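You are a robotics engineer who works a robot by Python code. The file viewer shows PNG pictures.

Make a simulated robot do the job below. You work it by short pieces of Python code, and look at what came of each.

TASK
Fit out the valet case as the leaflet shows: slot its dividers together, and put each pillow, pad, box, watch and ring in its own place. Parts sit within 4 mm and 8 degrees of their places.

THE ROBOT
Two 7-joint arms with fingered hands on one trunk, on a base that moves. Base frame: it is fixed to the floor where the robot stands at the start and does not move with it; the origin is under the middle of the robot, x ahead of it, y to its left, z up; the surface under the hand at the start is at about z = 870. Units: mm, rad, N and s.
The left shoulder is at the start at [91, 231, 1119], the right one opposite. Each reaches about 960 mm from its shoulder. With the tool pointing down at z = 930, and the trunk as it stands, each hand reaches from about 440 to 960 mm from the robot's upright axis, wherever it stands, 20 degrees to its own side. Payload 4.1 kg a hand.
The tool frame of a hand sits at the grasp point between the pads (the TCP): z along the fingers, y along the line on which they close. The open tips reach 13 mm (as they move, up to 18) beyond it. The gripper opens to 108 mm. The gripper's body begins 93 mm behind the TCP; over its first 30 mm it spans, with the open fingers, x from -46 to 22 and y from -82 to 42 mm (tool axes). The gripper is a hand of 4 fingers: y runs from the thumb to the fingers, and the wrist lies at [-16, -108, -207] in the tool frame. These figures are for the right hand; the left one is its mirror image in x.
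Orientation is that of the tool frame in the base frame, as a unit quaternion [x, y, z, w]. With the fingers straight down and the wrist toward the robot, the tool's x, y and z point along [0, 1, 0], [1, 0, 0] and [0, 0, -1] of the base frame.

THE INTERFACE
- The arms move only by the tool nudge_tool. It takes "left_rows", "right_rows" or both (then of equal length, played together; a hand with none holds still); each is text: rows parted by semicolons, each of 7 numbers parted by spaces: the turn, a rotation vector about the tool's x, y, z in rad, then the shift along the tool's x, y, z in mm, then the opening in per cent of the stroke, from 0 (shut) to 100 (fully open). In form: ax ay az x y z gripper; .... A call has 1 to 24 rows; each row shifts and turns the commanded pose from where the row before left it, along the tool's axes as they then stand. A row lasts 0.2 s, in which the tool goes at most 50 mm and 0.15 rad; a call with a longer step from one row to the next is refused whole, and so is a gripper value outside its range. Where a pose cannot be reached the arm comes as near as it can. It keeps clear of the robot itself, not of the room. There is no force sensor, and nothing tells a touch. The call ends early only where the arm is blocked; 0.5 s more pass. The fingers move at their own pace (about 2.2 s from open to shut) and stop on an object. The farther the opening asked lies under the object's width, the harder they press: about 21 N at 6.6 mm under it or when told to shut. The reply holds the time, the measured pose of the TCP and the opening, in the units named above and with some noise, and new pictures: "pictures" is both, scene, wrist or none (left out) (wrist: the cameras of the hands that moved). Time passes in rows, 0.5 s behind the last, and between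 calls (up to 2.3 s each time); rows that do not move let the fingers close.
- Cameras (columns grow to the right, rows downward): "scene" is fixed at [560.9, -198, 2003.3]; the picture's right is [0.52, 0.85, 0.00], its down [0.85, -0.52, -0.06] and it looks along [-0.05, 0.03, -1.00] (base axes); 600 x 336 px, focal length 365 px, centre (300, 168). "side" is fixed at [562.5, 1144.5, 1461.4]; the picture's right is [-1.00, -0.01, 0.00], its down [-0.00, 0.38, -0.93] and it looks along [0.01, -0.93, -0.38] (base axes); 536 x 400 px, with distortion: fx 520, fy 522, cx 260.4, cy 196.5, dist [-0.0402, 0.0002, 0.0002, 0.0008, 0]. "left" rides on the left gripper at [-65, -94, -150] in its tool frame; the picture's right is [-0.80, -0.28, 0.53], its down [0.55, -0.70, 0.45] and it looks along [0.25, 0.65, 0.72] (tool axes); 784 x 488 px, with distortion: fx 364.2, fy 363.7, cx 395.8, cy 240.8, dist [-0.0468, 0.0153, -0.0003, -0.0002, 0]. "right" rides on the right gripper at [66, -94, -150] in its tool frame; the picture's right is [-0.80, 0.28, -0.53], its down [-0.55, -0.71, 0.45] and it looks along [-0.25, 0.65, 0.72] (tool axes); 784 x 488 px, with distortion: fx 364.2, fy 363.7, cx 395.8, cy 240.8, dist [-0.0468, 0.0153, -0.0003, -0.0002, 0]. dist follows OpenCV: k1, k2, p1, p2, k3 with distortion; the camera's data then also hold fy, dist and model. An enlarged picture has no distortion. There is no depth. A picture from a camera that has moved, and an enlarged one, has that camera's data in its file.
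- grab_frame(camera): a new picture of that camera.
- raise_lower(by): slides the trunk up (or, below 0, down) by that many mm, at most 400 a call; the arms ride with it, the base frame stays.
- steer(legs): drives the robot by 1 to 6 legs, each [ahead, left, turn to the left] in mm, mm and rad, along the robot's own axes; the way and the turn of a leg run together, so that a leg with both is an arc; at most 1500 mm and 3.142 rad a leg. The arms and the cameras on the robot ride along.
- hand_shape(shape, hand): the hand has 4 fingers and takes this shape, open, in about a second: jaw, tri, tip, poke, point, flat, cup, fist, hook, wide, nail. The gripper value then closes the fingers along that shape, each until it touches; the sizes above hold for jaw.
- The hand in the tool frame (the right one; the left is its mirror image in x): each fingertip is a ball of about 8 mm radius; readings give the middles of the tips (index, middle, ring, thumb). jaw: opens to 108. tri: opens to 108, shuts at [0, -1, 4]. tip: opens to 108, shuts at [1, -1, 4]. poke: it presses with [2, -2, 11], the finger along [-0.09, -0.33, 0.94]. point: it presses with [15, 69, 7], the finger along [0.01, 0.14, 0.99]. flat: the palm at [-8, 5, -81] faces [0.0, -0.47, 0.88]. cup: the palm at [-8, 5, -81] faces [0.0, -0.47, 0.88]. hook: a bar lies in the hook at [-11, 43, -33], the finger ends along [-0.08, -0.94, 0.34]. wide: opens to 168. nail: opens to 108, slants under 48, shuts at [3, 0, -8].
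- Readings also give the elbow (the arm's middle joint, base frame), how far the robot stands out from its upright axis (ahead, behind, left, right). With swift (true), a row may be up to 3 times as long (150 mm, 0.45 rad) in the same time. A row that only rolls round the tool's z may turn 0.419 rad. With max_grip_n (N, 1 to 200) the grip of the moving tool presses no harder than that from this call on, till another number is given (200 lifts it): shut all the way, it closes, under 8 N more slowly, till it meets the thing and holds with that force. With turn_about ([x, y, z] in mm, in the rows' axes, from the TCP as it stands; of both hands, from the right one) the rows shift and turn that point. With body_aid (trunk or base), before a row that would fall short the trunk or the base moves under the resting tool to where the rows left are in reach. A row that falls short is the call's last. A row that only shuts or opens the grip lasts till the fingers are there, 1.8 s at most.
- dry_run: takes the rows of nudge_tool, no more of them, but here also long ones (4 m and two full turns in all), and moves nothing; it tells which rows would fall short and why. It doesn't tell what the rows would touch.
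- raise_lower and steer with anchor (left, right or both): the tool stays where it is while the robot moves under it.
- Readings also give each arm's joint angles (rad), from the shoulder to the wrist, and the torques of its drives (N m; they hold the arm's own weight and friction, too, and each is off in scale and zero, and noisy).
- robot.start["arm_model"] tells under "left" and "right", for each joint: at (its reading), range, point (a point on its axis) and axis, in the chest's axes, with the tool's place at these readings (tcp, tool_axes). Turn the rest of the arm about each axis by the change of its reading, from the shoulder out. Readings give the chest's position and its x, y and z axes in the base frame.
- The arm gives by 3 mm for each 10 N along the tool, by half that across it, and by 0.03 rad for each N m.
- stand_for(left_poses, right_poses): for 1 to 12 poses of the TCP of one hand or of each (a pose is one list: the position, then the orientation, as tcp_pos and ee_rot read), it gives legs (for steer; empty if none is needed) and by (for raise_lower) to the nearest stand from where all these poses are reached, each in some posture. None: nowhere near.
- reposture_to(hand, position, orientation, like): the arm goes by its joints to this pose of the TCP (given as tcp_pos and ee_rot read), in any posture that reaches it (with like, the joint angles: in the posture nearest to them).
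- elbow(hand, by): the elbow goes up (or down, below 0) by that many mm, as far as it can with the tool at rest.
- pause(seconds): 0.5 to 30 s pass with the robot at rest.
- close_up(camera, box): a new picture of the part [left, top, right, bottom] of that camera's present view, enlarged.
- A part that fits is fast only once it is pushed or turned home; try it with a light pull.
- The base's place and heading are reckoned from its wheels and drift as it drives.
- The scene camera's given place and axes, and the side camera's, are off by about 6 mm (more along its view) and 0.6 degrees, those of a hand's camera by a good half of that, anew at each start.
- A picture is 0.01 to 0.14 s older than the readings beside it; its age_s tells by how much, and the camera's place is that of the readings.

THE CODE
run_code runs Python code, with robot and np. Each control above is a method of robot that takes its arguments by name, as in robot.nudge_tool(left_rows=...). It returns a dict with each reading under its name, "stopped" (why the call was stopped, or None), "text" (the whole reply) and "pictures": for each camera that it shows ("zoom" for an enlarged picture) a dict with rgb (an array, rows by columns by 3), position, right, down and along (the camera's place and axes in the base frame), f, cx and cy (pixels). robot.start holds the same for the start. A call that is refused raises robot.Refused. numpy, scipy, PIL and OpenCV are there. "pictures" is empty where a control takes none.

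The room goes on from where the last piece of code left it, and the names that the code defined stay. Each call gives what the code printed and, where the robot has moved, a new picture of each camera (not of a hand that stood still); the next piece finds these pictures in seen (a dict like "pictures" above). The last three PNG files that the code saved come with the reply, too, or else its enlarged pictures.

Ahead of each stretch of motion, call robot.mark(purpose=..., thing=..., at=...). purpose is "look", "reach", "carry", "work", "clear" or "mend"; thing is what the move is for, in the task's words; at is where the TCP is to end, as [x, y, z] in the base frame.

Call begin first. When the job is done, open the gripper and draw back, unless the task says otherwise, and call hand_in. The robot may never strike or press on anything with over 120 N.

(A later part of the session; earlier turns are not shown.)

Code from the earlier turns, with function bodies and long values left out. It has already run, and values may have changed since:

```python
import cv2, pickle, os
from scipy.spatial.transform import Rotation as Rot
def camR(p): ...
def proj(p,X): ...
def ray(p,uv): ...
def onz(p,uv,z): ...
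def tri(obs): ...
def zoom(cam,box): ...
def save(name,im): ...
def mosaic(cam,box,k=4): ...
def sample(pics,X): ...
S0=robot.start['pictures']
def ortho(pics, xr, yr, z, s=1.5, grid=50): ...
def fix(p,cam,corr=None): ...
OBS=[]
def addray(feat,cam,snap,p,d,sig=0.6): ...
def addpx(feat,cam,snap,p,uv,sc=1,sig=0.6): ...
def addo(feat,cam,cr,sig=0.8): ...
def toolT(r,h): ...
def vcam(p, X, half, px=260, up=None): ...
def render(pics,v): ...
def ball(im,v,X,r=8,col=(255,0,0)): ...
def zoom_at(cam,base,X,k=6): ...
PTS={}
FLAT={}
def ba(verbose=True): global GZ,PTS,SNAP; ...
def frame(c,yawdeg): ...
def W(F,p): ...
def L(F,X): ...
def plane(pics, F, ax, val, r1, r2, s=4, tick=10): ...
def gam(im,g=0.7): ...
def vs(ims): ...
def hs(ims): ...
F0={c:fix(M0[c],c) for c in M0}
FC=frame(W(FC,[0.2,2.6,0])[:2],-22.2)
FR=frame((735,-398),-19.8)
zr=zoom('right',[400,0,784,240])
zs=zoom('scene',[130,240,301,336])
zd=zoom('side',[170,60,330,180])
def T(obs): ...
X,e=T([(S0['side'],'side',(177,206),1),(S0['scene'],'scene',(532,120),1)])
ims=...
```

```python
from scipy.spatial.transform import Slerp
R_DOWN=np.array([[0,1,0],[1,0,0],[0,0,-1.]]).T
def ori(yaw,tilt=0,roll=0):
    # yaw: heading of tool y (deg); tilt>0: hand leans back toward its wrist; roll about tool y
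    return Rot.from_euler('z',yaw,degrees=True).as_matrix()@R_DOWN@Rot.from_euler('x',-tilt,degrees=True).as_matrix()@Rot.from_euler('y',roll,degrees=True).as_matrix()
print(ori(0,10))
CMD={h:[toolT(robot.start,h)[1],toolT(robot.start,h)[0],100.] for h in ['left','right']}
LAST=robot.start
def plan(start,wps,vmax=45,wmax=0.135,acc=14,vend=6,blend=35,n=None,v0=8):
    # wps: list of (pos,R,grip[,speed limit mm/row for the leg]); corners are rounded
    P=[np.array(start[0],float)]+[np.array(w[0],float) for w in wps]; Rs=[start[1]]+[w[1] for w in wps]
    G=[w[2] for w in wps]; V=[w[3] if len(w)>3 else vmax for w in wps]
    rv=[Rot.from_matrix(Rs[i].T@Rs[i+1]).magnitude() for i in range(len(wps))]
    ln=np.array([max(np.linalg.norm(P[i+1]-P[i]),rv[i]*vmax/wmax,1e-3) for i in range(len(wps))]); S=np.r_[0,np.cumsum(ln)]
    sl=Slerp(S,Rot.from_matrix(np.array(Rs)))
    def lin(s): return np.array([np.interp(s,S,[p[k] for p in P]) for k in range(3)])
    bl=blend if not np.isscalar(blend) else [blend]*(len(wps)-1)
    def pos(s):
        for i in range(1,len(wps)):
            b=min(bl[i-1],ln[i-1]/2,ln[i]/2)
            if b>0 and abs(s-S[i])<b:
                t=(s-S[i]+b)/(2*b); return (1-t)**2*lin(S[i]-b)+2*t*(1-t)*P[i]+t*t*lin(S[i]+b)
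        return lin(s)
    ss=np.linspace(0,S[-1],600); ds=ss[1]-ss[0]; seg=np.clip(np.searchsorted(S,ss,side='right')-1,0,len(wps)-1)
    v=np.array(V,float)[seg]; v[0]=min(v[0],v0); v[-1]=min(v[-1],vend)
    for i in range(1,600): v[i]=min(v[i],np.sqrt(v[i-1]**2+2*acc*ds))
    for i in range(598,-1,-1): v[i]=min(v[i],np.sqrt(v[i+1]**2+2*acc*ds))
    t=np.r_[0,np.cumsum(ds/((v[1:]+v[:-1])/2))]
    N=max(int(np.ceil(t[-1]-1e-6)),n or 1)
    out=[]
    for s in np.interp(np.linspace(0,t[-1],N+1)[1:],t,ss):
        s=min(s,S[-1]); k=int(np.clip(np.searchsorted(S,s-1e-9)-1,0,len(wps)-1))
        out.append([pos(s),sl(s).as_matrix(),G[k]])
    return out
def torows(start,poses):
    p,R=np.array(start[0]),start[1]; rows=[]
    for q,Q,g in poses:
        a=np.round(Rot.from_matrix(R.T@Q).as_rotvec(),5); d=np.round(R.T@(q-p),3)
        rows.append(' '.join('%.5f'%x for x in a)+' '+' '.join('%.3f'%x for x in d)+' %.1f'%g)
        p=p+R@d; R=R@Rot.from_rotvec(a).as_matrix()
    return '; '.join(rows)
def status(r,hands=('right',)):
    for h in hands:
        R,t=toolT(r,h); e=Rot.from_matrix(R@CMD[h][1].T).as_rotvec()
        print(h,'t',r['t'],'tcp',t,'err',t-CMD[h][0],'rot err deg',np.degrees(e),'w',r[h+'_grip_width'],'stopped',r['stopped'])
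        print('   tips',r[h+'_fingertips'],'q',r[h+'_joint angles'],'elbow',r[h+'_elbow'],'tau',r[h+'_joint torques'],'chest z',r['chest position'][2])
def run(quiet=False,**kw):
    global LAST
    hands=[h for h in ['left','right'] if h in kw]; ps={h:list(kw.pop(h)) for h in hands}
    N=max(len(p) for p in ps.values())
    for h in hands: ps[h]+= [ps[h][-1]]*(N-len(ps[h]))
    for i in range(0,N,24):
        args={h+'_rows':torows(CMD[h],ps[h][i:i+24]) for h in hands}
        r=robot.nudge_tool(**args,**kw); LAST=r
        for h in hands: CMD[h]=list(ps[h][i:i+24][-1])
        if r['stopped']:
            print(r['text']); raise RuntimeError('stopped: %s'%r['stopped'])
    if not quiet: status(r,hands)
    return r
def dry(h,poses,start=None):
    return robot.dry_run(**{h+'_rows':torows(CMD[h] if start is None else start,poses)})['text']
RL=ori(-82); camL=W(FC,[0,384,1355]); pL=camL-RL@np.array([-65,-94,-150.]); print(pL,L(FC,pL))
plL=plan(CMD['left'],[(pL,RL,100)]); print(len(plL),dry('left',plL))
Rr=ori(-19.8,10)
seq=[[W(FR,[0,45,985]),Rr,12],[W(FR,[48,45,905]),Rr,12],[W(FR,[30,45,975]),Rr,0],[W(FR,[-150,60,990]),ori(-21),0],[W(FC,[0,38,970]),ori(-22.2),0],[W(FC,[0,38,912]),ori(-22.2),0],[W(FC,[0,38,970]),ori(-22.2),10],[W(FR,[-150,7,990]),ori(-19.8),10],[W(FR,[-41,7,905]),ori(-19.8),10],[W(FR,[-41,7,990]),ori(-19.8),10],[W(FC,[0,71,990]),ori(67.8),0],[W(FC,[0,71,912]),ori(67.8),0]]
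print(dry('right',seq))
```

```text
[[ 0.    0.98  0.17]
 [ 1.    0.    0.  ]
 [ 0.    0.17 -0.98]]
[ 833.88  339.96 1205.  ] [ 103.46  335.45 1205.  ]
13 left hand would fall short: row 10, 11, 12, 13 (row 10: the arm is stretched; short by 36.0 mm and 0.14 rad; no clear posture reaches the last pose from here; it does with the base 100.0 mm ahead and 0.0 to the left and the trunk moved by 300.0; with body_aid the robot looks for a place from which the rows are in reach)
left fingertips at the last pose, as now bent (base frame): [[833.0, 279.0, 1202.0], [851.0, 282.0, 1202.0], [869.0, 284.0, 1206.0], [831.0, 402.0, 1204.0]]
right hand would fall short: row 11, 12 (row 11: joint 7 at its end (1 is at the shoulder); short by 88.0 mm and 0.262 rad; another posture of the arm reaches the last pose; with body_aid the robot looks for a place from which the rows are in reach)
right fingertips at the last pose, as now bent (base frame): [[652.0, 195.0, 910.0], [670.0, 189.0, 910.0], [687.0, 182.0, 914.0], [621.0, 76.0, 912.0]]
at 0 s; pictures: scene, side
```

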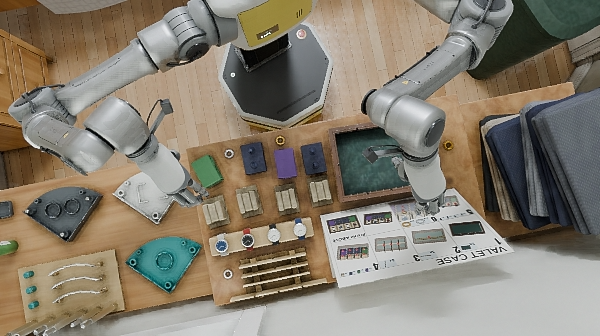

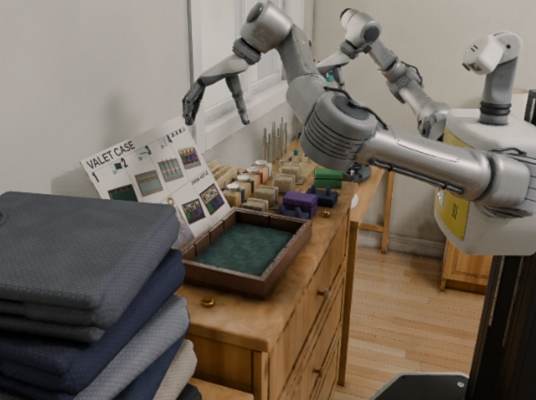

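```python
AM=robot.start['arm_model']
def rotm(a,t):
    K=np.array([[0,-a[2],a[1]],[a[2],0,-a[0]],[-a[1],a[0],0]]); return np.eye(3)+np.sin(t)*K+(1-np.cos(t))*K@K
def chest(r=None,dz=0):
    r=r or LAST; return np.array(r['chest axes'],float).T, np.array(r['chest position'],float)+[0,0,dz]
def fk(h,q,ch=None):
    m=AM[h]; Rc,tc=ch or chest(); R=Rc.copy(); t=tc.copy(); pts=[]; axs=[]
    for i in range(7):
        a=np.array(m['axis'][i]); a=a/np.linalg.norm(a); p=np.array(m['point'][i])
        pts.append(R@p+t); axs.append(R@a)
        Ri=rotm(a,q[i]-m['at'][i]); t=t+R@(p-Ri@p); R=R@Ri
    return R@np.array(m['tcp'])+t, R@np.array(m['tool_axes']).T, np.array(pts), np.array(axs)
def jac(h,q,ch=None):
    p,R,pts,axs=fk(h,q,ch); return p,R,pts,np.vstack([np.cross(axs,p-pts).T,axs.T*300])
def ik(h,p,R,q0,ch=None,it=60,lim=True):
    q=np.array(q0,float); rg=np.array(AM[h]['range'])
    for k in range(it):
        pp,RR,pts,J=jac(h,q,ch); e=np.r_[p-pp,300*Rot.from_matrix(R@RR.T).as_rotvec()]
        if np.linalg.norm(e)<0.05: break
        dq=J.T@np.linalg.solve(J@J.T+25*np.eye(6),e); m=np.abs(dq).max()
        q+=dq*min(1,0.25/m)
        if lim: q=np.clip(q,rg[:,0],rg[:,1])
    return q,np.linalg.norm(e),pts
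for h in ['left','right']:
    p,R,pts,_=fk(h,robot.start[h+'_joint angles']); print(h,p,robot.start[h+'_tcp_pos'],pts[3],robot.start[h+'_elbow']); print(np.linalg.norm(np.diff(pts,axis=0),axis=1),(pts[5:]-p)@R)
rng=np.random.default_rng(0)
def postures(h,p,R,n=60,ch=None):
    rg=np.array(AM[h]['range']); out=[]
    for i in range(n):
        q,e,pts=ik(h,p,R,rng.uniform(rg[:,0],rg[:,1]),ch)
        if e<0.5: out.append((q,pts[3],np.min(np.minimum(q-rg[:,0],rg[:,1]-q))))
    return out
for name,p,R in [('long',W(FR,[48,45,905]),Rr),('caseA',W(FC,[0,38,912]),ori(-22.2)),('caseB',W(FC,[0,71,912]),ori(67.8)),('caseB2',W(FC,[0,-71,912]),ori(67.8))]:
    o=[x for x in postures('right',p,R,90) if x[1][2]>980 and x[2]>0.03]; print(name,len(o))
    for q,el,m in sorted(o,key=lambda x:(np.sign(x[0][5]),x[0][0]))[::2]: print('  ',q,el.round(),round(m,2))
```

```text
left [ 670.52   14.45 1188.2 ] [673.9, 11.1, 1186.3] [ 445.1   315.97 1242.76] [443.5, 315.7, 1243.6]
[ 73.58 114.82 269.92 110.21 233.78  55.  ] [[  16.18 -108.31 -206.97]
 [  16.26  -75.16 -163.08]]
right [ 389.34 -399.12 1143.42] [393.8, -402.9, 1140.6] [  97.69 -615.55 1158.42] [97.0, -617.4, 1156.9]
[ 73.61 114.85 269.9  110.23 233.72  55.  ] [[ -16.17 -108.25 -206.94]
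 [ -16.13  -75.07 -163.07]]
long 22
   [ 0.95  0.94 -0.77  1.58  0.58 -1.32  1.09] [ 361. -487. 1003.] 0.69
   [ 1.05  1.03 -0.98  1.6   0.66 -1.23  1.21] [ 359. -501. 1044.] 0.77
   [ 1.44  1.16 -1.63  1.63  0.81 -0.96  1.51] [ 362. -502. 1155.] 0.88
   [ 1.53 -0.2   1.55  1.3  -0.96 -1.04 -0.5 ] [ 442.  -86. 1053.] 0.2
   [ 1.58 -0.2   1.63  1.3  -1.   -0.99 -0.53] [ 444.  -84. 1068.] 0.21
   [ 1.76  1.12 -2.15  1.64  0.85 -0.74  1.75] [ 371. -469. 1229.] 0.42
   [ 1.93  1.03 -2.45  1.63  0.83 -0.58  1.94] [ 380. -434. 1269.] 0.11
   [ 1.    0.97 -0.57  1.33 -2.45  1.27 -2.4 ] [ 365. -491. 1029.] 0.41
   [ 1.27  1.11 -1.11  1.3  -2.2   1.07 -2.19] [ 366. -501. 1115.] 0.66
   [ 1.36 -0.22  1.52  1.61  2.45  1.18  2.35] [432. -99. 994.] 0.18
   [ 1.89  1.02 -2.26  1.26 -1.74  0.57 -1.91] [ 387. -429. 1262.] 0.31
caseA 16
   [ 1.48  0.29 -1.26  1.71  0.9  -1.88  1.98] [ 474. -208. 1079.] 0.12
   [ 2.03  0.34 -1.87  1.75  1.37 -1.28  2.25] [ 438. -167. 1272.] 0.7
   [ 2.55 -0.06 -2.47  1.72  2.02 -0.53  2.13] [ 300.    2. 1350.] 0.09
   [ 1.5   0.27 -1.03  1.39 -2.36  1.86 -1.56] [ 474. -200. 1089.] 0.15
   [ 1.76  0.34 -1.43  1.35 -1.99  1.58 -1.38] [ 468. -192. 1186.] 0.42
   [ 1.89  0.34 -1.63  1.34 -1.81  1.43 -1.33] [ 455. -177. 1229.] 0.58
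   [ 1.96  0.33 -1.73  1.34 -1.73  1.35 -1.31] [ 447. -167. 1250.] 0.66
   [ 2.25  0.2  -2.2   1.34 -1.29  0.96 -1.34] [ 392. -100. 1322.] 0.37
caseB 18
   [ 1.19  0.28 -0.79  1.62  1.09 -1.38  0.15] [ 453. -243.  981.] 0.63
   [ 1.59  0.54 -1.39  1.66  1.45 -0.83  0.33] [ 471. -285. 1143.] 0.85
   [ 1.98  0.5  -1.91  1.65  1.86 -0.38  0.27] [ 444. -231. 1271.] 0.66
   [ 2.19  0.35 -2.15  1.52  2.73 -0.27 -0.39] [ 411. -158. 1321.] 0.13
   [ 1.22  0.28 -0.66  1.24 -1.98  1.35  2.9 ] [ 458. -239.  995.] 0.1
   [ 1.34  0.39 -0.92  1.23 -1.75  1.17  2.95] [ 469. -262. 1045.] 0.05
   [ 1.52  0.48 -1.27  1.23 -1.46  0.93  2.96] [ 474. -274. 1113.] 0.04
   [ 1.72  0.52 -1.66  1.26 -1.09  0.68  2.87] [ 468. -265. 1184.] 0.13
   [ 2.18  0.36 -2.43  1.58  0.75  0.26  1.56] [ 415. -169. 1317.] 0.13
caseB2 11
   [ 1.1   0.69 -0.85  2.04  1.25 -1.29  0.25] [ 422. -396. 1002.] 0.48
   [ 1.25  0.8  -1.05  2.05  1.32 -1.09  0.3 ] [ 426. -416. 1063.] 0.47
   [ 2.25  0.64 -2.26  1.94  2.64 -0.11 -0.43] [ 386. -264. 1365.] 0.22
   [ 2.32  0.54 -2.38  1.76 -2.78 -0.25 -1.22] [ 379. -222. 1377.] 0.09
   [ 2.1   0.77 -2.36  1.87  0.08  0.16  1.89] [ 404. -327. 1320.] 0.2
   [ 2.18  0.73 -2.4   2.01  0.91  0.06  1.13] [ 395. -306. 1342.] 0.17
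at 0 s; pictures: none, as the robot has not moved
```

```python
def handcam(h,p,R):
    R0,t0=toolT(robot.start,h); b=S0[h]
    q={k:v for k,v in b.items() if k!='rgb'}
    q['position']=p+R@(R0.T@(b['position']-t0))
    for k in ['right','down','along']: q[k]=R@(R0.T@b[k])
    return q
corners=W(FC,[[a,b,918] for a in(-110,110) for b in(-155,155)])
qL=robot.start['left_joint angles']; res=[]
box=np.array([[x,y,z] for x in(-25,51) for y,z in[(-70,12),(78,12),(78,-50),(42,-93)]]+[[-85,-94,-150],[-65,-70,-130]])
for yaw in [-50,-65,-80,-95]:
  for tilt in [-10,0,15,30]:
    for roll in [-20,0,20,35]:
      for cu in [0,-50,-100]:
        for cv,cz in [(300,1330),(350,1330),(400,1330),(330,1280),(380,1280),(430,1280)]:
          R=ori(yaw,tilt,roll); p=W(FC,[cu,cv,cz])-R@np.array([-65,-94,-150.])
          B=L(FC,p+box@R.T)
          if B[:,2].min()<1160 or B[:,1].min()<215: continue
          uv=proj(handcam('left',p,R),corners)
          if uv[:,0].min()<430 or uv[:,0].max()>770 or uv[:,1].min()<15 or uv[:,1].max()>470: continue
          q,e,pts=ik('left',p,R,qL)
          if e<0.5 and q[3]>0.55: res.append((cu,cv,cz,yaw,tilt,roll,p.round(),q,pts[3].round(),uv.mean(0).round()))
print(len(res))
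for r_ in sorted(res,key=lambda r:-r[0])[:25]: print(r_)
q0=np.array(robot.start['right_joint angles'])
for tgt in [W(FR,[-250,-20,1130]),W(FR,[-150,20,1080])]:
    q1,e,pts=ik('right',tgt,ori(-19.8,5),[1.0,1.3,-1.0,1.9,0.7,-1.3,1.2]); print('target',tgt,q1,e,pts[3])
    for s in np.linspace(0,1,9):
        p,R,pts,_=fk('right',q0+(q1-q0)*s); print('  ',p.round(),L(FR,p).round(),pts[3].round(),pts[5].round())
```

```text
0
target [ 493.01 -332.13 1130.  ] [ 1.31  1.62 -0.64  2.48  1.45 -1.72  1.5 ] 0.018611265657882074 [ 206.17 -584.74 1211.87]
   [ 389. -399. 1143.] [-325. -118. 1143.] [  98. -616. 1158.] [ 280. -415. 1350.]
   [ 383. -254. 1208.] [-380.   17. 1208.] [ 113. -615. 1157.] [ 274. -401. 1354.]
   [ 355. -174. 1327.] [-434.   82. 1327.] [ 129. -613. 1158.] [ 274. -391. 1361.]
   [ 364. -178. 1445.] [-424.   81. 1445.] [ 145. -610. 1161.] [ 281. -383. 1368.]
   [ 430. -229. 1497.] [-345.   56. 1497.] [ 160. -607. 1167.] [ 296. -375. 1372.]
   [ 515. -275. 1457.] [-249.   41. 1457.] [ 174. -602. 1175.] [ 315. -363. 1372.]
   [ 565. -298. 1351.] [-194.   36. 1351.] [ 187. -597. 1186.] [ 336. -347. 1364.]
   [ 555. -310. 1228.] [-199.   22. 1228.] [ 197. -591. 1198.] [ 356. -327. 1349.]
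   [ 493. -332. 1130.] [-250.  -20. 1130.] [ 206. -585. 1212.] [ 369. -305. 1327.]
target [ 600.64 -328.37 1080.  ] [ 1.24  1.39 -0.8   2.24  1.14 -1.68  1.41] 0.0002762729723688533 [ 283.97 -560.91 1162.4 ]
   [ 389. -399. 1143.] [-325. -118. 1143.] [  98. -616. 1158.] [ 280. -415. 1350.]
   [ 400. -269. 1201.] [-359.    8. 1201.] [ 115. -616. 1145.] [ 287. -414. 1346.]
   [ 395. -201. 1316.] [-386.   70. 1316.] [ 136. -615. 1135.] [ 301. -414. 1344.]
   [ 424. -217. 1426.] [-354.   65. 1426.] [ 160. -612. 1129.] [ 323. -412. 1342.]
   [ 501. -278. 1468.] [-261.   34. 1468.] [ 185. -606. 1126.] [ 352. -405. 1338.]
   [ 594. -327. 1419.] [-157.   19. 1419.] [ 211. -598. 1128.] [ 386. -390. 1331.]
   [ 653. -339. 1306.] [ -97.   27. 1306.] [ 237. -588. 1135.] [ 421. -368. 1319.]
   [ 653. -330. 1180.] [-100.   36. 1180.] [ 262. -575. 1146.] [ 453. -337. 1301.]
   [ 601. -328. 1080.] [-150.   20. 1080.] [ 284. -561. 1162.] [ 477. -301. 1277.]
at 0 s; pictures: none, as the robot has not moved
```

```python
corners=W(FC,[[a,b,918] for a in(-100,100) for b in(-146,146)])
res=[];why=[0,0,0]
for yaw in [-35,-50,-65,-80,-95,-110]:
  for tilt in [-10,0,15,30]:
    for roll in [-35,-20,0,20,35]:
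      for cu in [0,-50,-100,-150]:
        for cv,cz in [(300,1330),(350,1330),(400,1330),(330,1280),(380,1280),(430,1280),(300,1240)]:
          R=ori(yaw,tilt,roll); p=W(FC,[cu,cv,cz])-R@np.array([-65,-94,-150.])
          B=L(FC,p+box@R.T)
          if B[:,2].min()<1160 or B[:,1].min()<205: why[0]+=1; continue
          uv=proj(handcam('left',p,R),corners)
          if uv[:,0].min()<410 or uv[:,0].max()>780 or uv[:,1].min()<5 or uv[:,1].max()>480: why[1]+=1; continue
          q,e,pts=ik('left',p,R,qL)
          if e<0.5: res.append((cu,cv,cz,yaw,tilt,roll,p.round(),q,pts[3].round(),uv.mean(0).round()))
          else: why[2]+=1
print(len(res),why)
for r_ in sorted(res,key=lambda r:-r[0])[:40]: print(r_)
```

```text
17 [2532, 792, 19]
(-100, 300, 1330, -65, 0, 0, array([ 731.,  326., 1180.]), array([ 1.61,  0.97, -0.7 ,  0.97,  1.82, -1.73, -0.62]), array([ 403.,  436., 1214.]), array([620., 175.]))
(-100, 350, 1330, -65, 0, 0, array([ 750.,  373., 1180.]), array([ 1.73,  0.87, -0.74,  0.54,  1.73, -1.81, -0.9 ]), array([ 417.,  391., 1247.]), array([629., 141.]))
(-100, 350, 1330, -80, 0, 0, array([ 731.,  349., 1180.]), array([ 1.78,  0.81, -0.71,  0.43,  1.76, -1.95, -1.12]), array([ 424.,  365., 1258.]), array([550., 167.]))
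(-150, 300, 1330, -65, 0, 0, array([ 684.,  345., 1180.]), array([ 1.5 ,  1.11, -0.64,  1.22,  1.9 , -1.72, -0.51]), array([ 369.,  486., 1197.]), array([576., 173.]))
(-150, 350, 1330, -65, 0, 0, array([ 703.,  391., 1180.]), array([ 1.56,  1.08, -0.66,  0.98,  1.85, -1.79, -0.69]), array([ 379.,  471., 1210.]), array([585., 142.]))
(-150, 400, 1330, -65, 0, 0, array([ 722.,  438., 1180.]), array([ 1.73,  0.95, -0.72,  0.48,  1.72, -1.88, -1.  ]), array([ 402.,  415., 1252.]), array([594., 112.]))
(-150, 350, 1330, -65, 15, 0, array([ 718.,  359., 1209.]), array([ 1.51,  1.08, -0.54,  0.99,  1.95, -1.65, -0.66]), array([ 377.,  477., 1199.]), array([654., 232.]))
(-150, 400, 1330, -65, 15, 0, array([ 737.,  405., 1209.]), array([ 1.69,  0.97, -0.58,  0.51,  1.84, -1.79, -0.94]), array([ 397.,  429., 1244.]), array([662., 202.]))
(-150, 350, 1330, -80, 0, 0, array([ 685.,  368., 1180.]), array([ 1.57,  1.04, -0.63,  0.96,  1.93, -1.91, -0.85]), array([ 388.,  459., 1210.]), array([513., 173.]))
(-150, 350, 1330, -95, 0, 20, array([ 708.,  346., 1211.]), array([ 1.58,  1.06, -0.61,  1.07,  1.94, -1.78, -1.16]), array([ 381.,  466., 1215.]), array([542., 146.]))
(-150, 400, 1330, -95, 0, 20, array([ 727.,  392., 1211.]), array([ 1.67,  1.  , -0.64,  0.76,  1.86, -1.87, -1.37]), array([ 392.,  440., 1238.]), array([531., 120.]))
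(-150, 400, 1330, -95, 15, 20, array([ 725.,  365., 1240.]), array([ 1.68,  0.97, -0.51,  0.63,  1.96, -1.87, -1.3 ]), array([ 395.,  432., 1243.]), array([615., 194.]))
(-150, 400, 1330, -110, 0, 20, array([ 697.,  369., 1211.]), array([ 1.65,  1.  , -0.59,  0.81,  1.97, -2.01, -1.48]), array([ 392.,  442., 1233.]), array([487., 184.]))
(-150, 400, 1330, -110, 0, 35, array([ 722.,  360., 1244.]), array([ 1.62,  1.06, -0.55,  0.92,  1.99, -1.81, -1.57]), array([ 380.,  461., 1228.]), array([551., 130.]))
(-150, 380, 1280, -110, 0, 35, array([ 715.,  341., 1194.]), array([ 1.45,  1.12, -0.54,  1.18,  2.05, -1.67, -1.5 ]), array([ 365.,  494., 1186.]), array([534., 131.]))
(-150, 430, 1280, -110, 0, 35, array([ 734.,  387., 1194.]), array([ 1.53,  1.08, -0.56,  0.91,  2.  , -1.78, -1.67]), array([ 378.,  475., 1203.]), array([515., 112.]))
(-150, 430, 1280, -110, 15, 35, array([ 727.,  369., 1222.]), array([ 1.56,  1.02, -0.43,  0.74,  2.08, -1.83, -1.57]), array([ 388.,  460., 1209.]), array([609., 167.]))
at 0 s; pictures: none, as the robot has not moved
```

```python
pL=np.array([700,340,1192.]); RL=ori(-68)
plL=plan(CMD['left'],[(pL,RL,100)]); print(dry('left',plL))
robot.mark(purpose='clear',thing='valet case',at=pL.tolist())
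r=run(left=plL)
```

```text
every row is in reach
left fingertips at the last pose, as now bent (base frame): [[714.0, 281.0, 1189.0], [731.0, 288.0, 1189.0], [748.0, 294.0, 1193.0], [683.0, 400.0, 1191.0]]
left t 2.9 tcp [ 699.8  341.2 1191.4] err [-0.2  1.2 -0.6] rot err deg [-0.07 -0.25  0.15] w 107.6 stopped None
   tips [[-9.3, 61.0, 3.6], [10.1, 60.8, 3.7], [27.5, 62.2, 0.3], [7.1, -61.2, 1.8]] q [1.55, 1.044, -0.6, 1.091, 1.848, -1.796, -0.595] elbow [384.2, 464.0, 1209.7] tau [24.21, 8.51, 6.52, 1.64, -0.34, 0.81, 0.07] chest z 1094.2
at 3 s; pictures: scene, left, side
```

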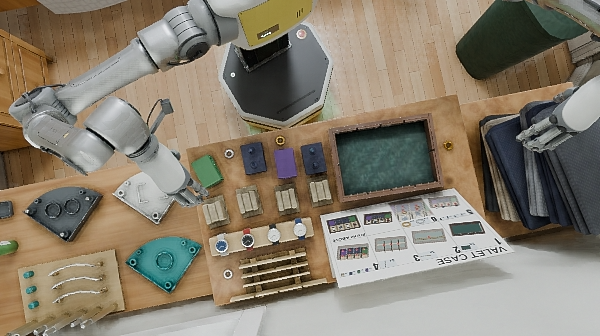

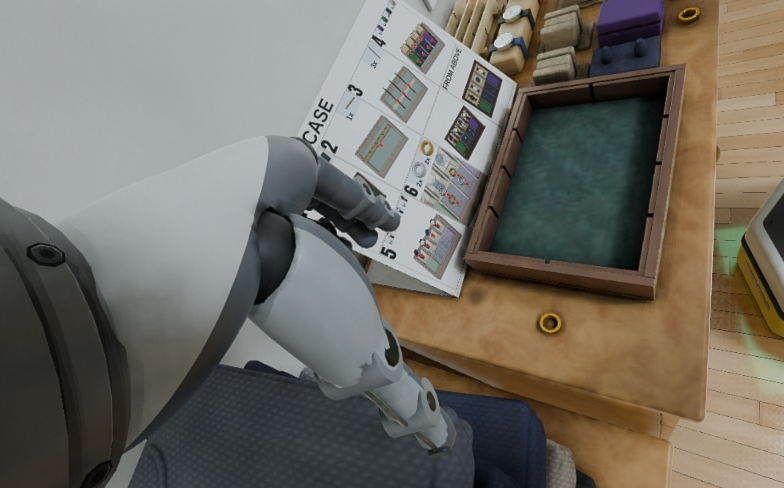

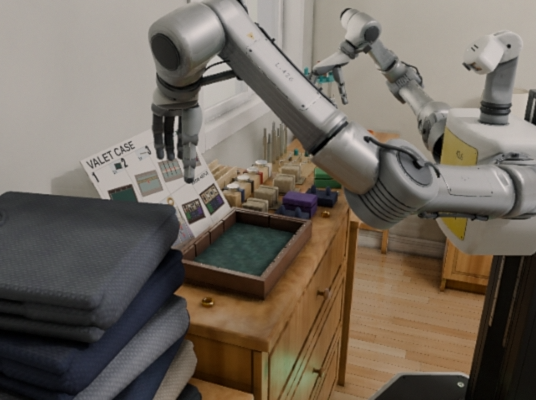

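```python
M1={'left':mosaic('left',[440,0,720,340],6),'scene':mosaic('scene',[170,100,470,320],6)}; S1=dict(seen)
z=zoom('left',[370,140,500,290]); save('a.png',cv2.resize(np.ascontiguousarray(np.rot90(z['rgb'],-1)),None,fx=1.6,fy=1.6,interpolation=cv2.INTER_CUBIC))
save('b.png',gam(plane(fix(M1['scene'],'scene'),FC,'z',918,(-120,120),(-165,165),4)))
save('c.png',gam(plane(fix(M1['left'],'left'),FC,'z',918,(-120,120),(-165,165),4)))
```

```text
at 3 s; pictures: a.png, b.png, c.png
```

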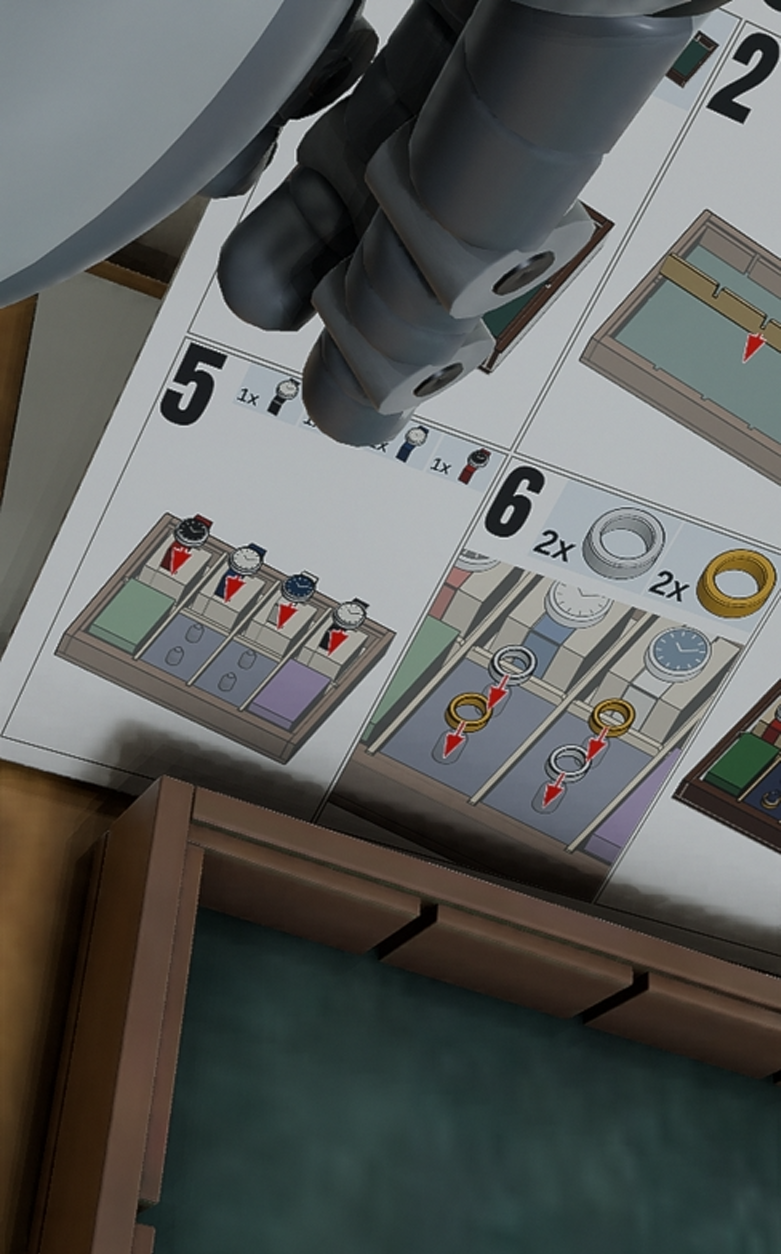

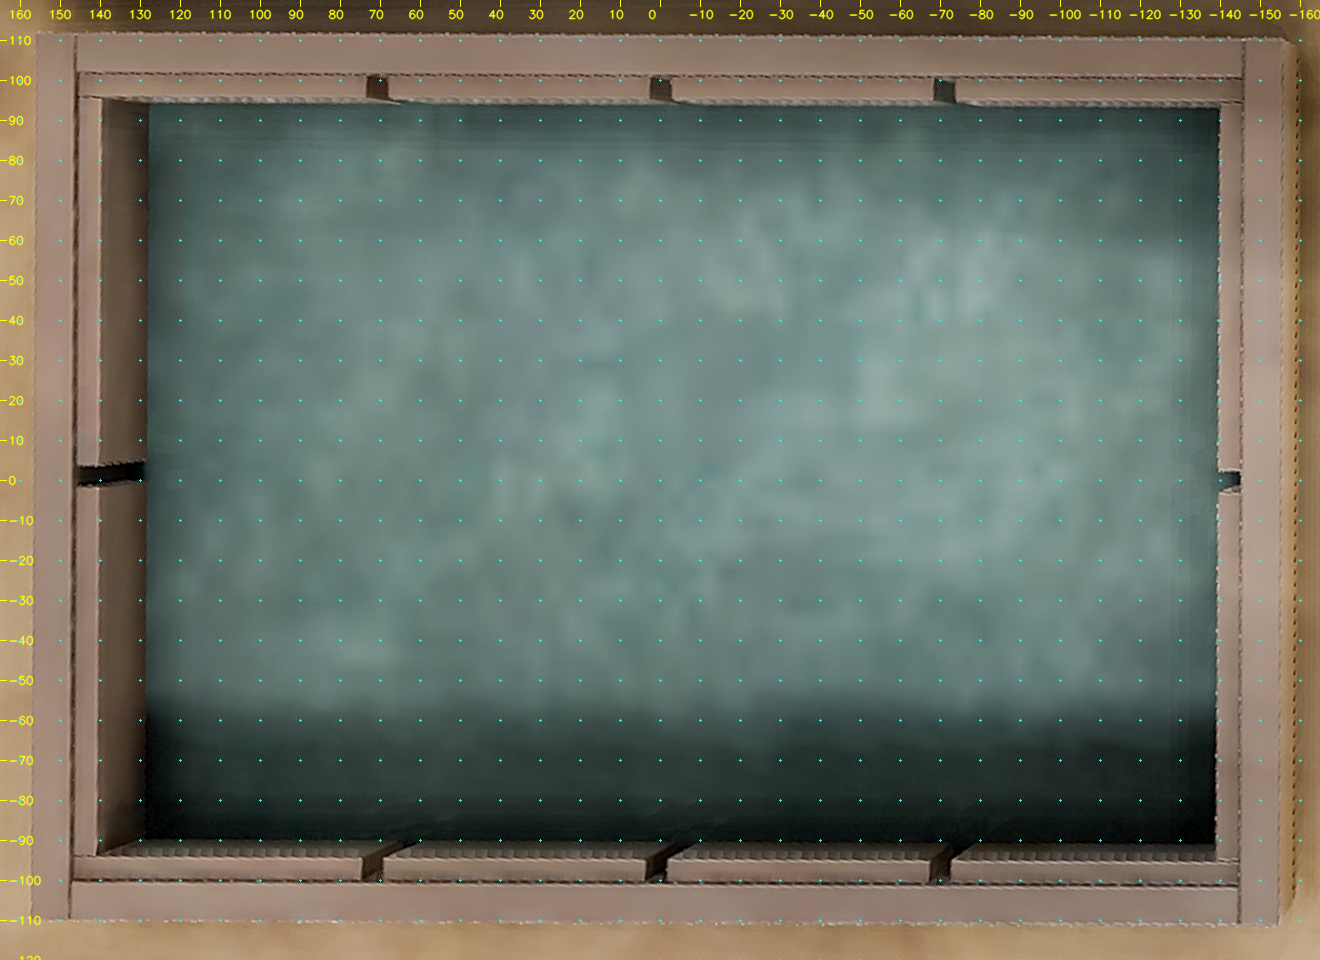

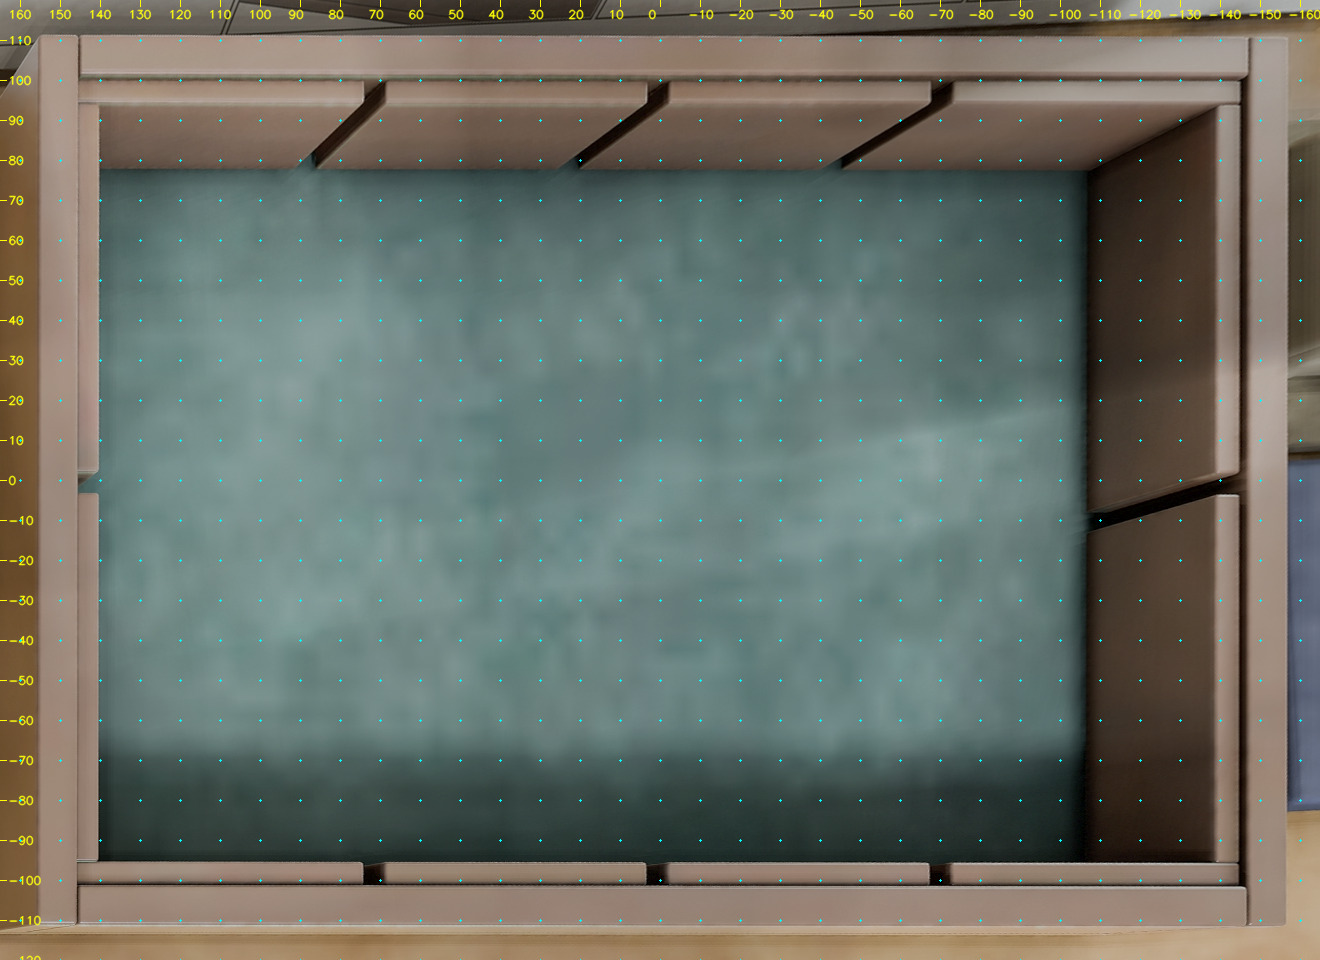

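```python
def addX(feat,cam,snap,base,X,sig=0.4,corr=None):
    q=fix(base,cam,corr); d=camR(q).T@(np.asarray(X,float)-q['position']); addray(feat,cam,snap,base,camR(base)@d,sig)
FCold=frame((610.18,66.13),-22.2)
for f,p in dict(vL=(1.0,143.3),vR=(-0.2,-142.3),vB1=(98.5,70.7),vB2=(98.2,-0.2),vB3=(98,-71.1),vF1=(-97,72),vF2=(-97.3,1.1),vF3=(-97.7,-70)).items(): addX(f,'scene',0,S0['scene'],W(FC,[*p,918])); FLAT[f]=('liner',0)
for f,p in dict(vL=(-0.5,143),vR=(-0.9,-142),vB1=(97.2,71.3),vB2=(97.2,0.4),vB3=(97,-70.5),vF1=(-98.2,71.6),vF2=(-98.2,0.7),vF3=(-98.3,-70.1)).items(): addX(f,'left',1,S1['left'],W(FC,[*p,918]))
for f,p in dict(vL=(0.2,145.2),vR=(0.5,-139.5),vB1=(97.7,73.3),vB2=(97.7,2.5),vB3=(97.7,-68.3)).items(): addX(f,'left',0,S0['left'],W(FCold,[*p,919.4]))
for f,p in dict(vL=(-0.2,146),vR=(-1.2,-138),vB1=(97.3,74.6),vB2=(97.3,3.6),vB3=(97,-67),vF1=(-98,76.3),vF2=(-98.2,5.7),vF3=(-98.4,-65)).items(): addX(f,'side',0,S0['side'],W(FCold,[*p,919.4]),0.6)
OBS[:]=[o for o in OBS if not(o['f']=='gB' and o['cam']=='left')]
addpx('gB','left',1,S1['left'],(550.5,322.5),1,1.0); addpx('gA','left',1,S1['left'],(689.5,14),1,1.5)
sd=ba()
for f in PTS:
    if f[0]=='v': print(f,L(FC,PTS[f]))
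tgt=W(FR,[-190,20,1080]); Rt=ori(-19.8,8)
q1,e,pts=ik('right',tgt,Rt,[1.2,1.3,-0.9,2.2,1.1,-1.5,1.4]); print(q1,e,pts[3])
robot.mark(purpose='reach',thing='long divider',at=W(FR,[48,45,906]).tolist())
try:
    r=robot.reposture_to(hand='right',position=tgt.tolist(),orientation=Rot.from_matrix(Rt).as_quat().tolist(),like=q1.tolist())
    LAST=r; CMD['right']=[tgt,Rt,100.]; status(r,['left','right'])
except robot.Refused as ex: print('refused',ex)
```

```text
scene [ 2.72 -1.54  3.63] [-0.17 -0.23 -0.25] sd [3.17 3.3  1.52]
side [-1.3  -2.75 -8.45] [ 0.03 -0.03 -0.16] sd [2.21 2.09 2.76]
left [-2.33  3.1  -3.88] [-0.14  0.06  0.11] sd [0.84 0.86 1.08]
right [-0.23  2.17  2.85] [ 0.01 -0.11 -0.12] sd [0.82 0.9  1.19]
rms 0.45814805488756255 {'dial': np.float64(924.7085578373022), 'liner': np.float64(918.414678763686), 'pbase': np.float64(874.055042544896), 'peg': np.float64(922.4782870992444), 'rim': np.float64(919.4838417083765), 'ring': np.float64(878.3912292929065)}
vL [ -0.2  143.09 918.5 ]
vR [  -0.6  -142.31  918.42]
vB1 [ 97.53  71.01 918.37]
vB2 [ 97.45   0.06 918.41]
vB3 [ 97.33 -70.91 918.41]
vF1 [-97.95  71.77 918.4 ]
vF2 [-98.06   0.85 918.41]
vF3 [-98.24 -70.18 918.39]
[ 1.26  1.47 -0.84  2.41  1.14 -1.67  1.53] 0.00028312556629447037 [ 262.25 -569.97 1180.36]
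left t 8.3 tcp [ 700.1  340.9 1191.5] err [ 0.1  0.9 -0.5] rot err deg [-0.09 -0.13  0.15] w 107.6 stopped None
   tips [[-9.3, 61.0, 3.6], [10.1, 60.8, 3.7], [27.5, 62.2, 0.3], [7.1, -61.2, 1.8]] q [1.564, 1.049, -0.621, 1.086, 1.864, -1.791, -0.597] elbow [386.5, 463.6, 1208.0] tau [22.95, 8.22, 6.72, 1.72, -0.24, 0.74, -0.01] chest z 1092.2
right t 8.3 tcp [ 562.1 -314.6 1080.5] err [-0.91  0.22  0.5 ] rot err deg [-0.    0.02  0.05] w 107.9 stopped None
   tips [[8.5, 61.1, 4.2], [-10.1, 62.4, 3.7], [-27.4, 62.4, 0.2], [-7.0, -60.9, 2.2]] q [1.251, 1.461, -0.803, 2.414, 1.147, -1.693, 1.531] elbow [261.5, -572.2, 1177.5] tau [14.16, 6.62, 8.88, -0.62, -1.48, 0.3, 0.06] chest z 1092.2
at 8 s; pictures: scene, right, side
```

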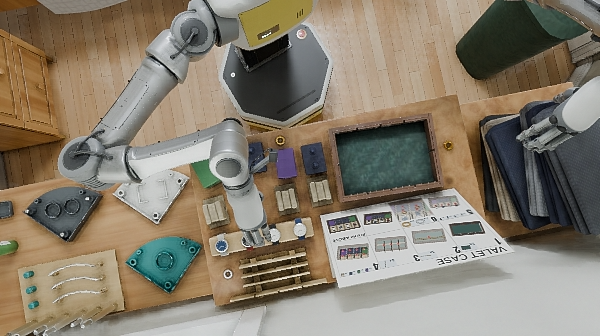

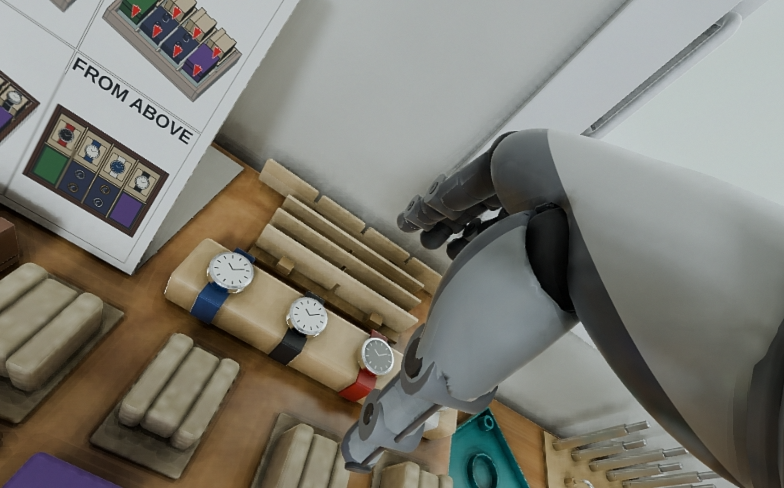

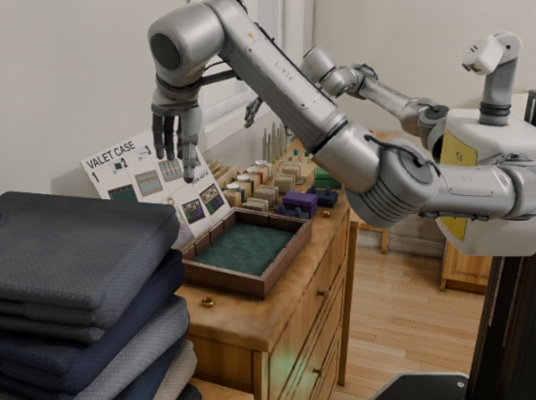

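```python
S2=dict(seen); M2={'right':mosaic('right',[0,90,470,488],4)}
pr=plan(CMD['right'],[(W(FR,[15,45,965]),ori(-19.8,10),11)],vmax=30,acc=8)
print(len(pr),dry('right',pr))
r=run(right=pr)
S3={'right':robot.grab_frame(camera='right')['pictures']['right']}; M3={'right':mosaic('right',[100,60,700,488],3)}
R,t=toolT(r,'right')
zs_=zoom_at('side',S0['side'],t+[0,0,45],6)
v=vcam(fix(zs_,'side'),t+[0,0,45],(110,100),880,up=[0,0,1]); im=render(fix(zs_,'side'),v)
for tp in r['right_fingertips']: ball(im,v,t+R@np.array(tp))
save('a.png',gam(im))
```

```text
11 every row is in reach
right fingertips at the last pose, as now bent (base frame): [[825.0, -373.0, 972.0], [819.0, -391.0, 972.0], [812.0, -408.0, 976.0], [706.0, -347.0, 953.0]]
right t 11.0 tcp [ 763.9 -361.2  964.1] err [-0.46 -0.46 -0.9 ] rot err deg [-0.02  0.29  0.1 ] w 11.3 stopped None
   tips [[9.0, 13.4, 4.1], [-10.4, 13.4, 3.7], [-26.8, 15.2, 0.0], [0.1, -13.3, 2.7]] q [1.126, 1.143, -0.991, 1.778, 0.756, -1.34, 1.26] elbow [344.6, -521.5, 1087.7] tau [19.69, 9.37, 10.51, 2.1, -1.49, 0.49, 0.11] chest z 1094.3
at 11 s; pictures: scene, right, side, a.png
```

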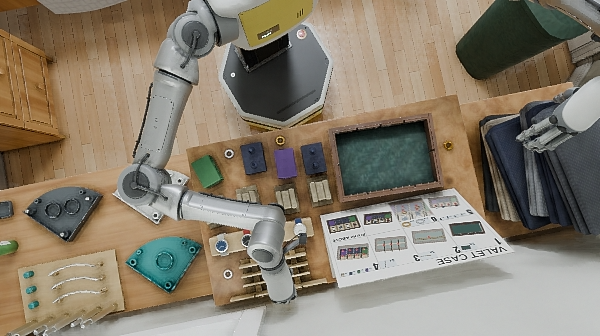

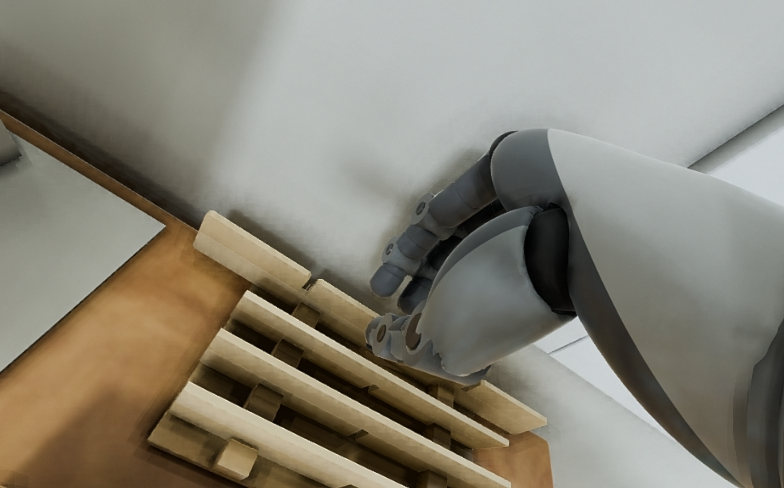

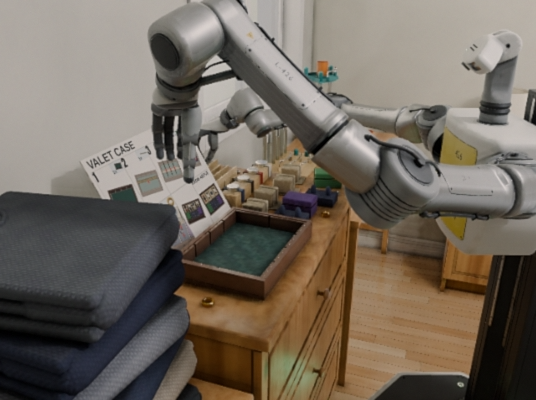

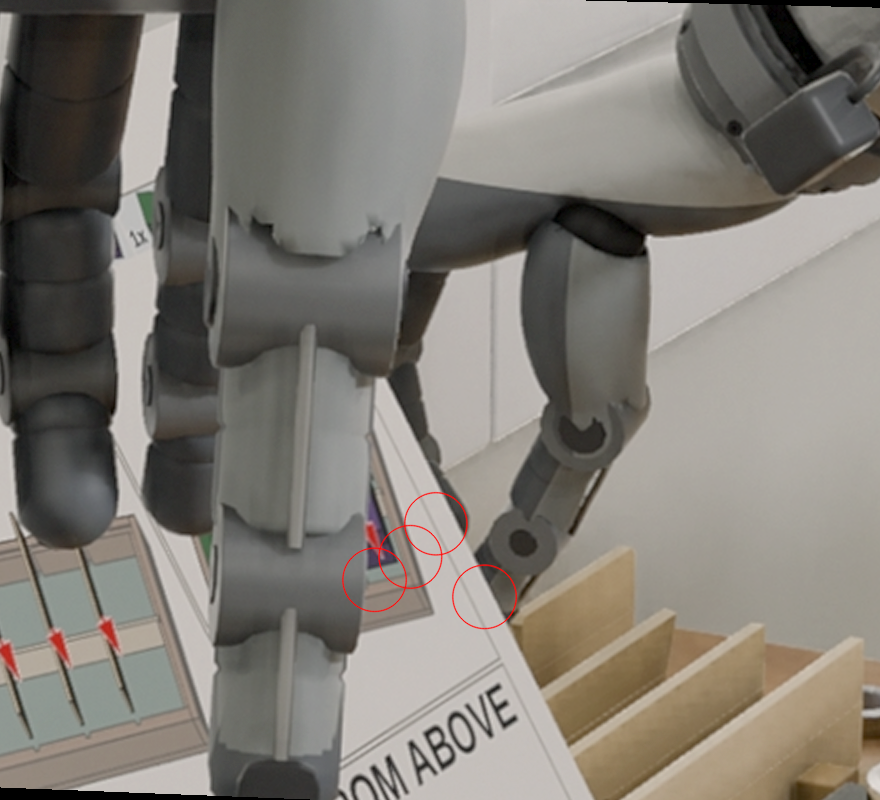

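```python
zf=zoom('right',[340,120,580,380]); zc=zoom('scene',[235,262,335,318])
save('a.png',cv2.resize(zf['rgb'],None,fx=1.8,fy=1.8,interpolation=cv2.INTER_CUBIC))
save('b.png',gam(cv2.resize(zc['rgb'],None,fx=2,fy=2,interpolation=cv2.INTER_CUBIC)))
save('c.png',vs([gam(plane(fix(M2['right'],'right'),FR,'z',911.3,(-60,65),(-160,160),4)),gam(plane(fix(M3['right'],'right'),FR,'z',911.3,(-60,65),(-160,160),4))]))
```

```text
at 11 s; pictures: a.png, b.png, c.png
```

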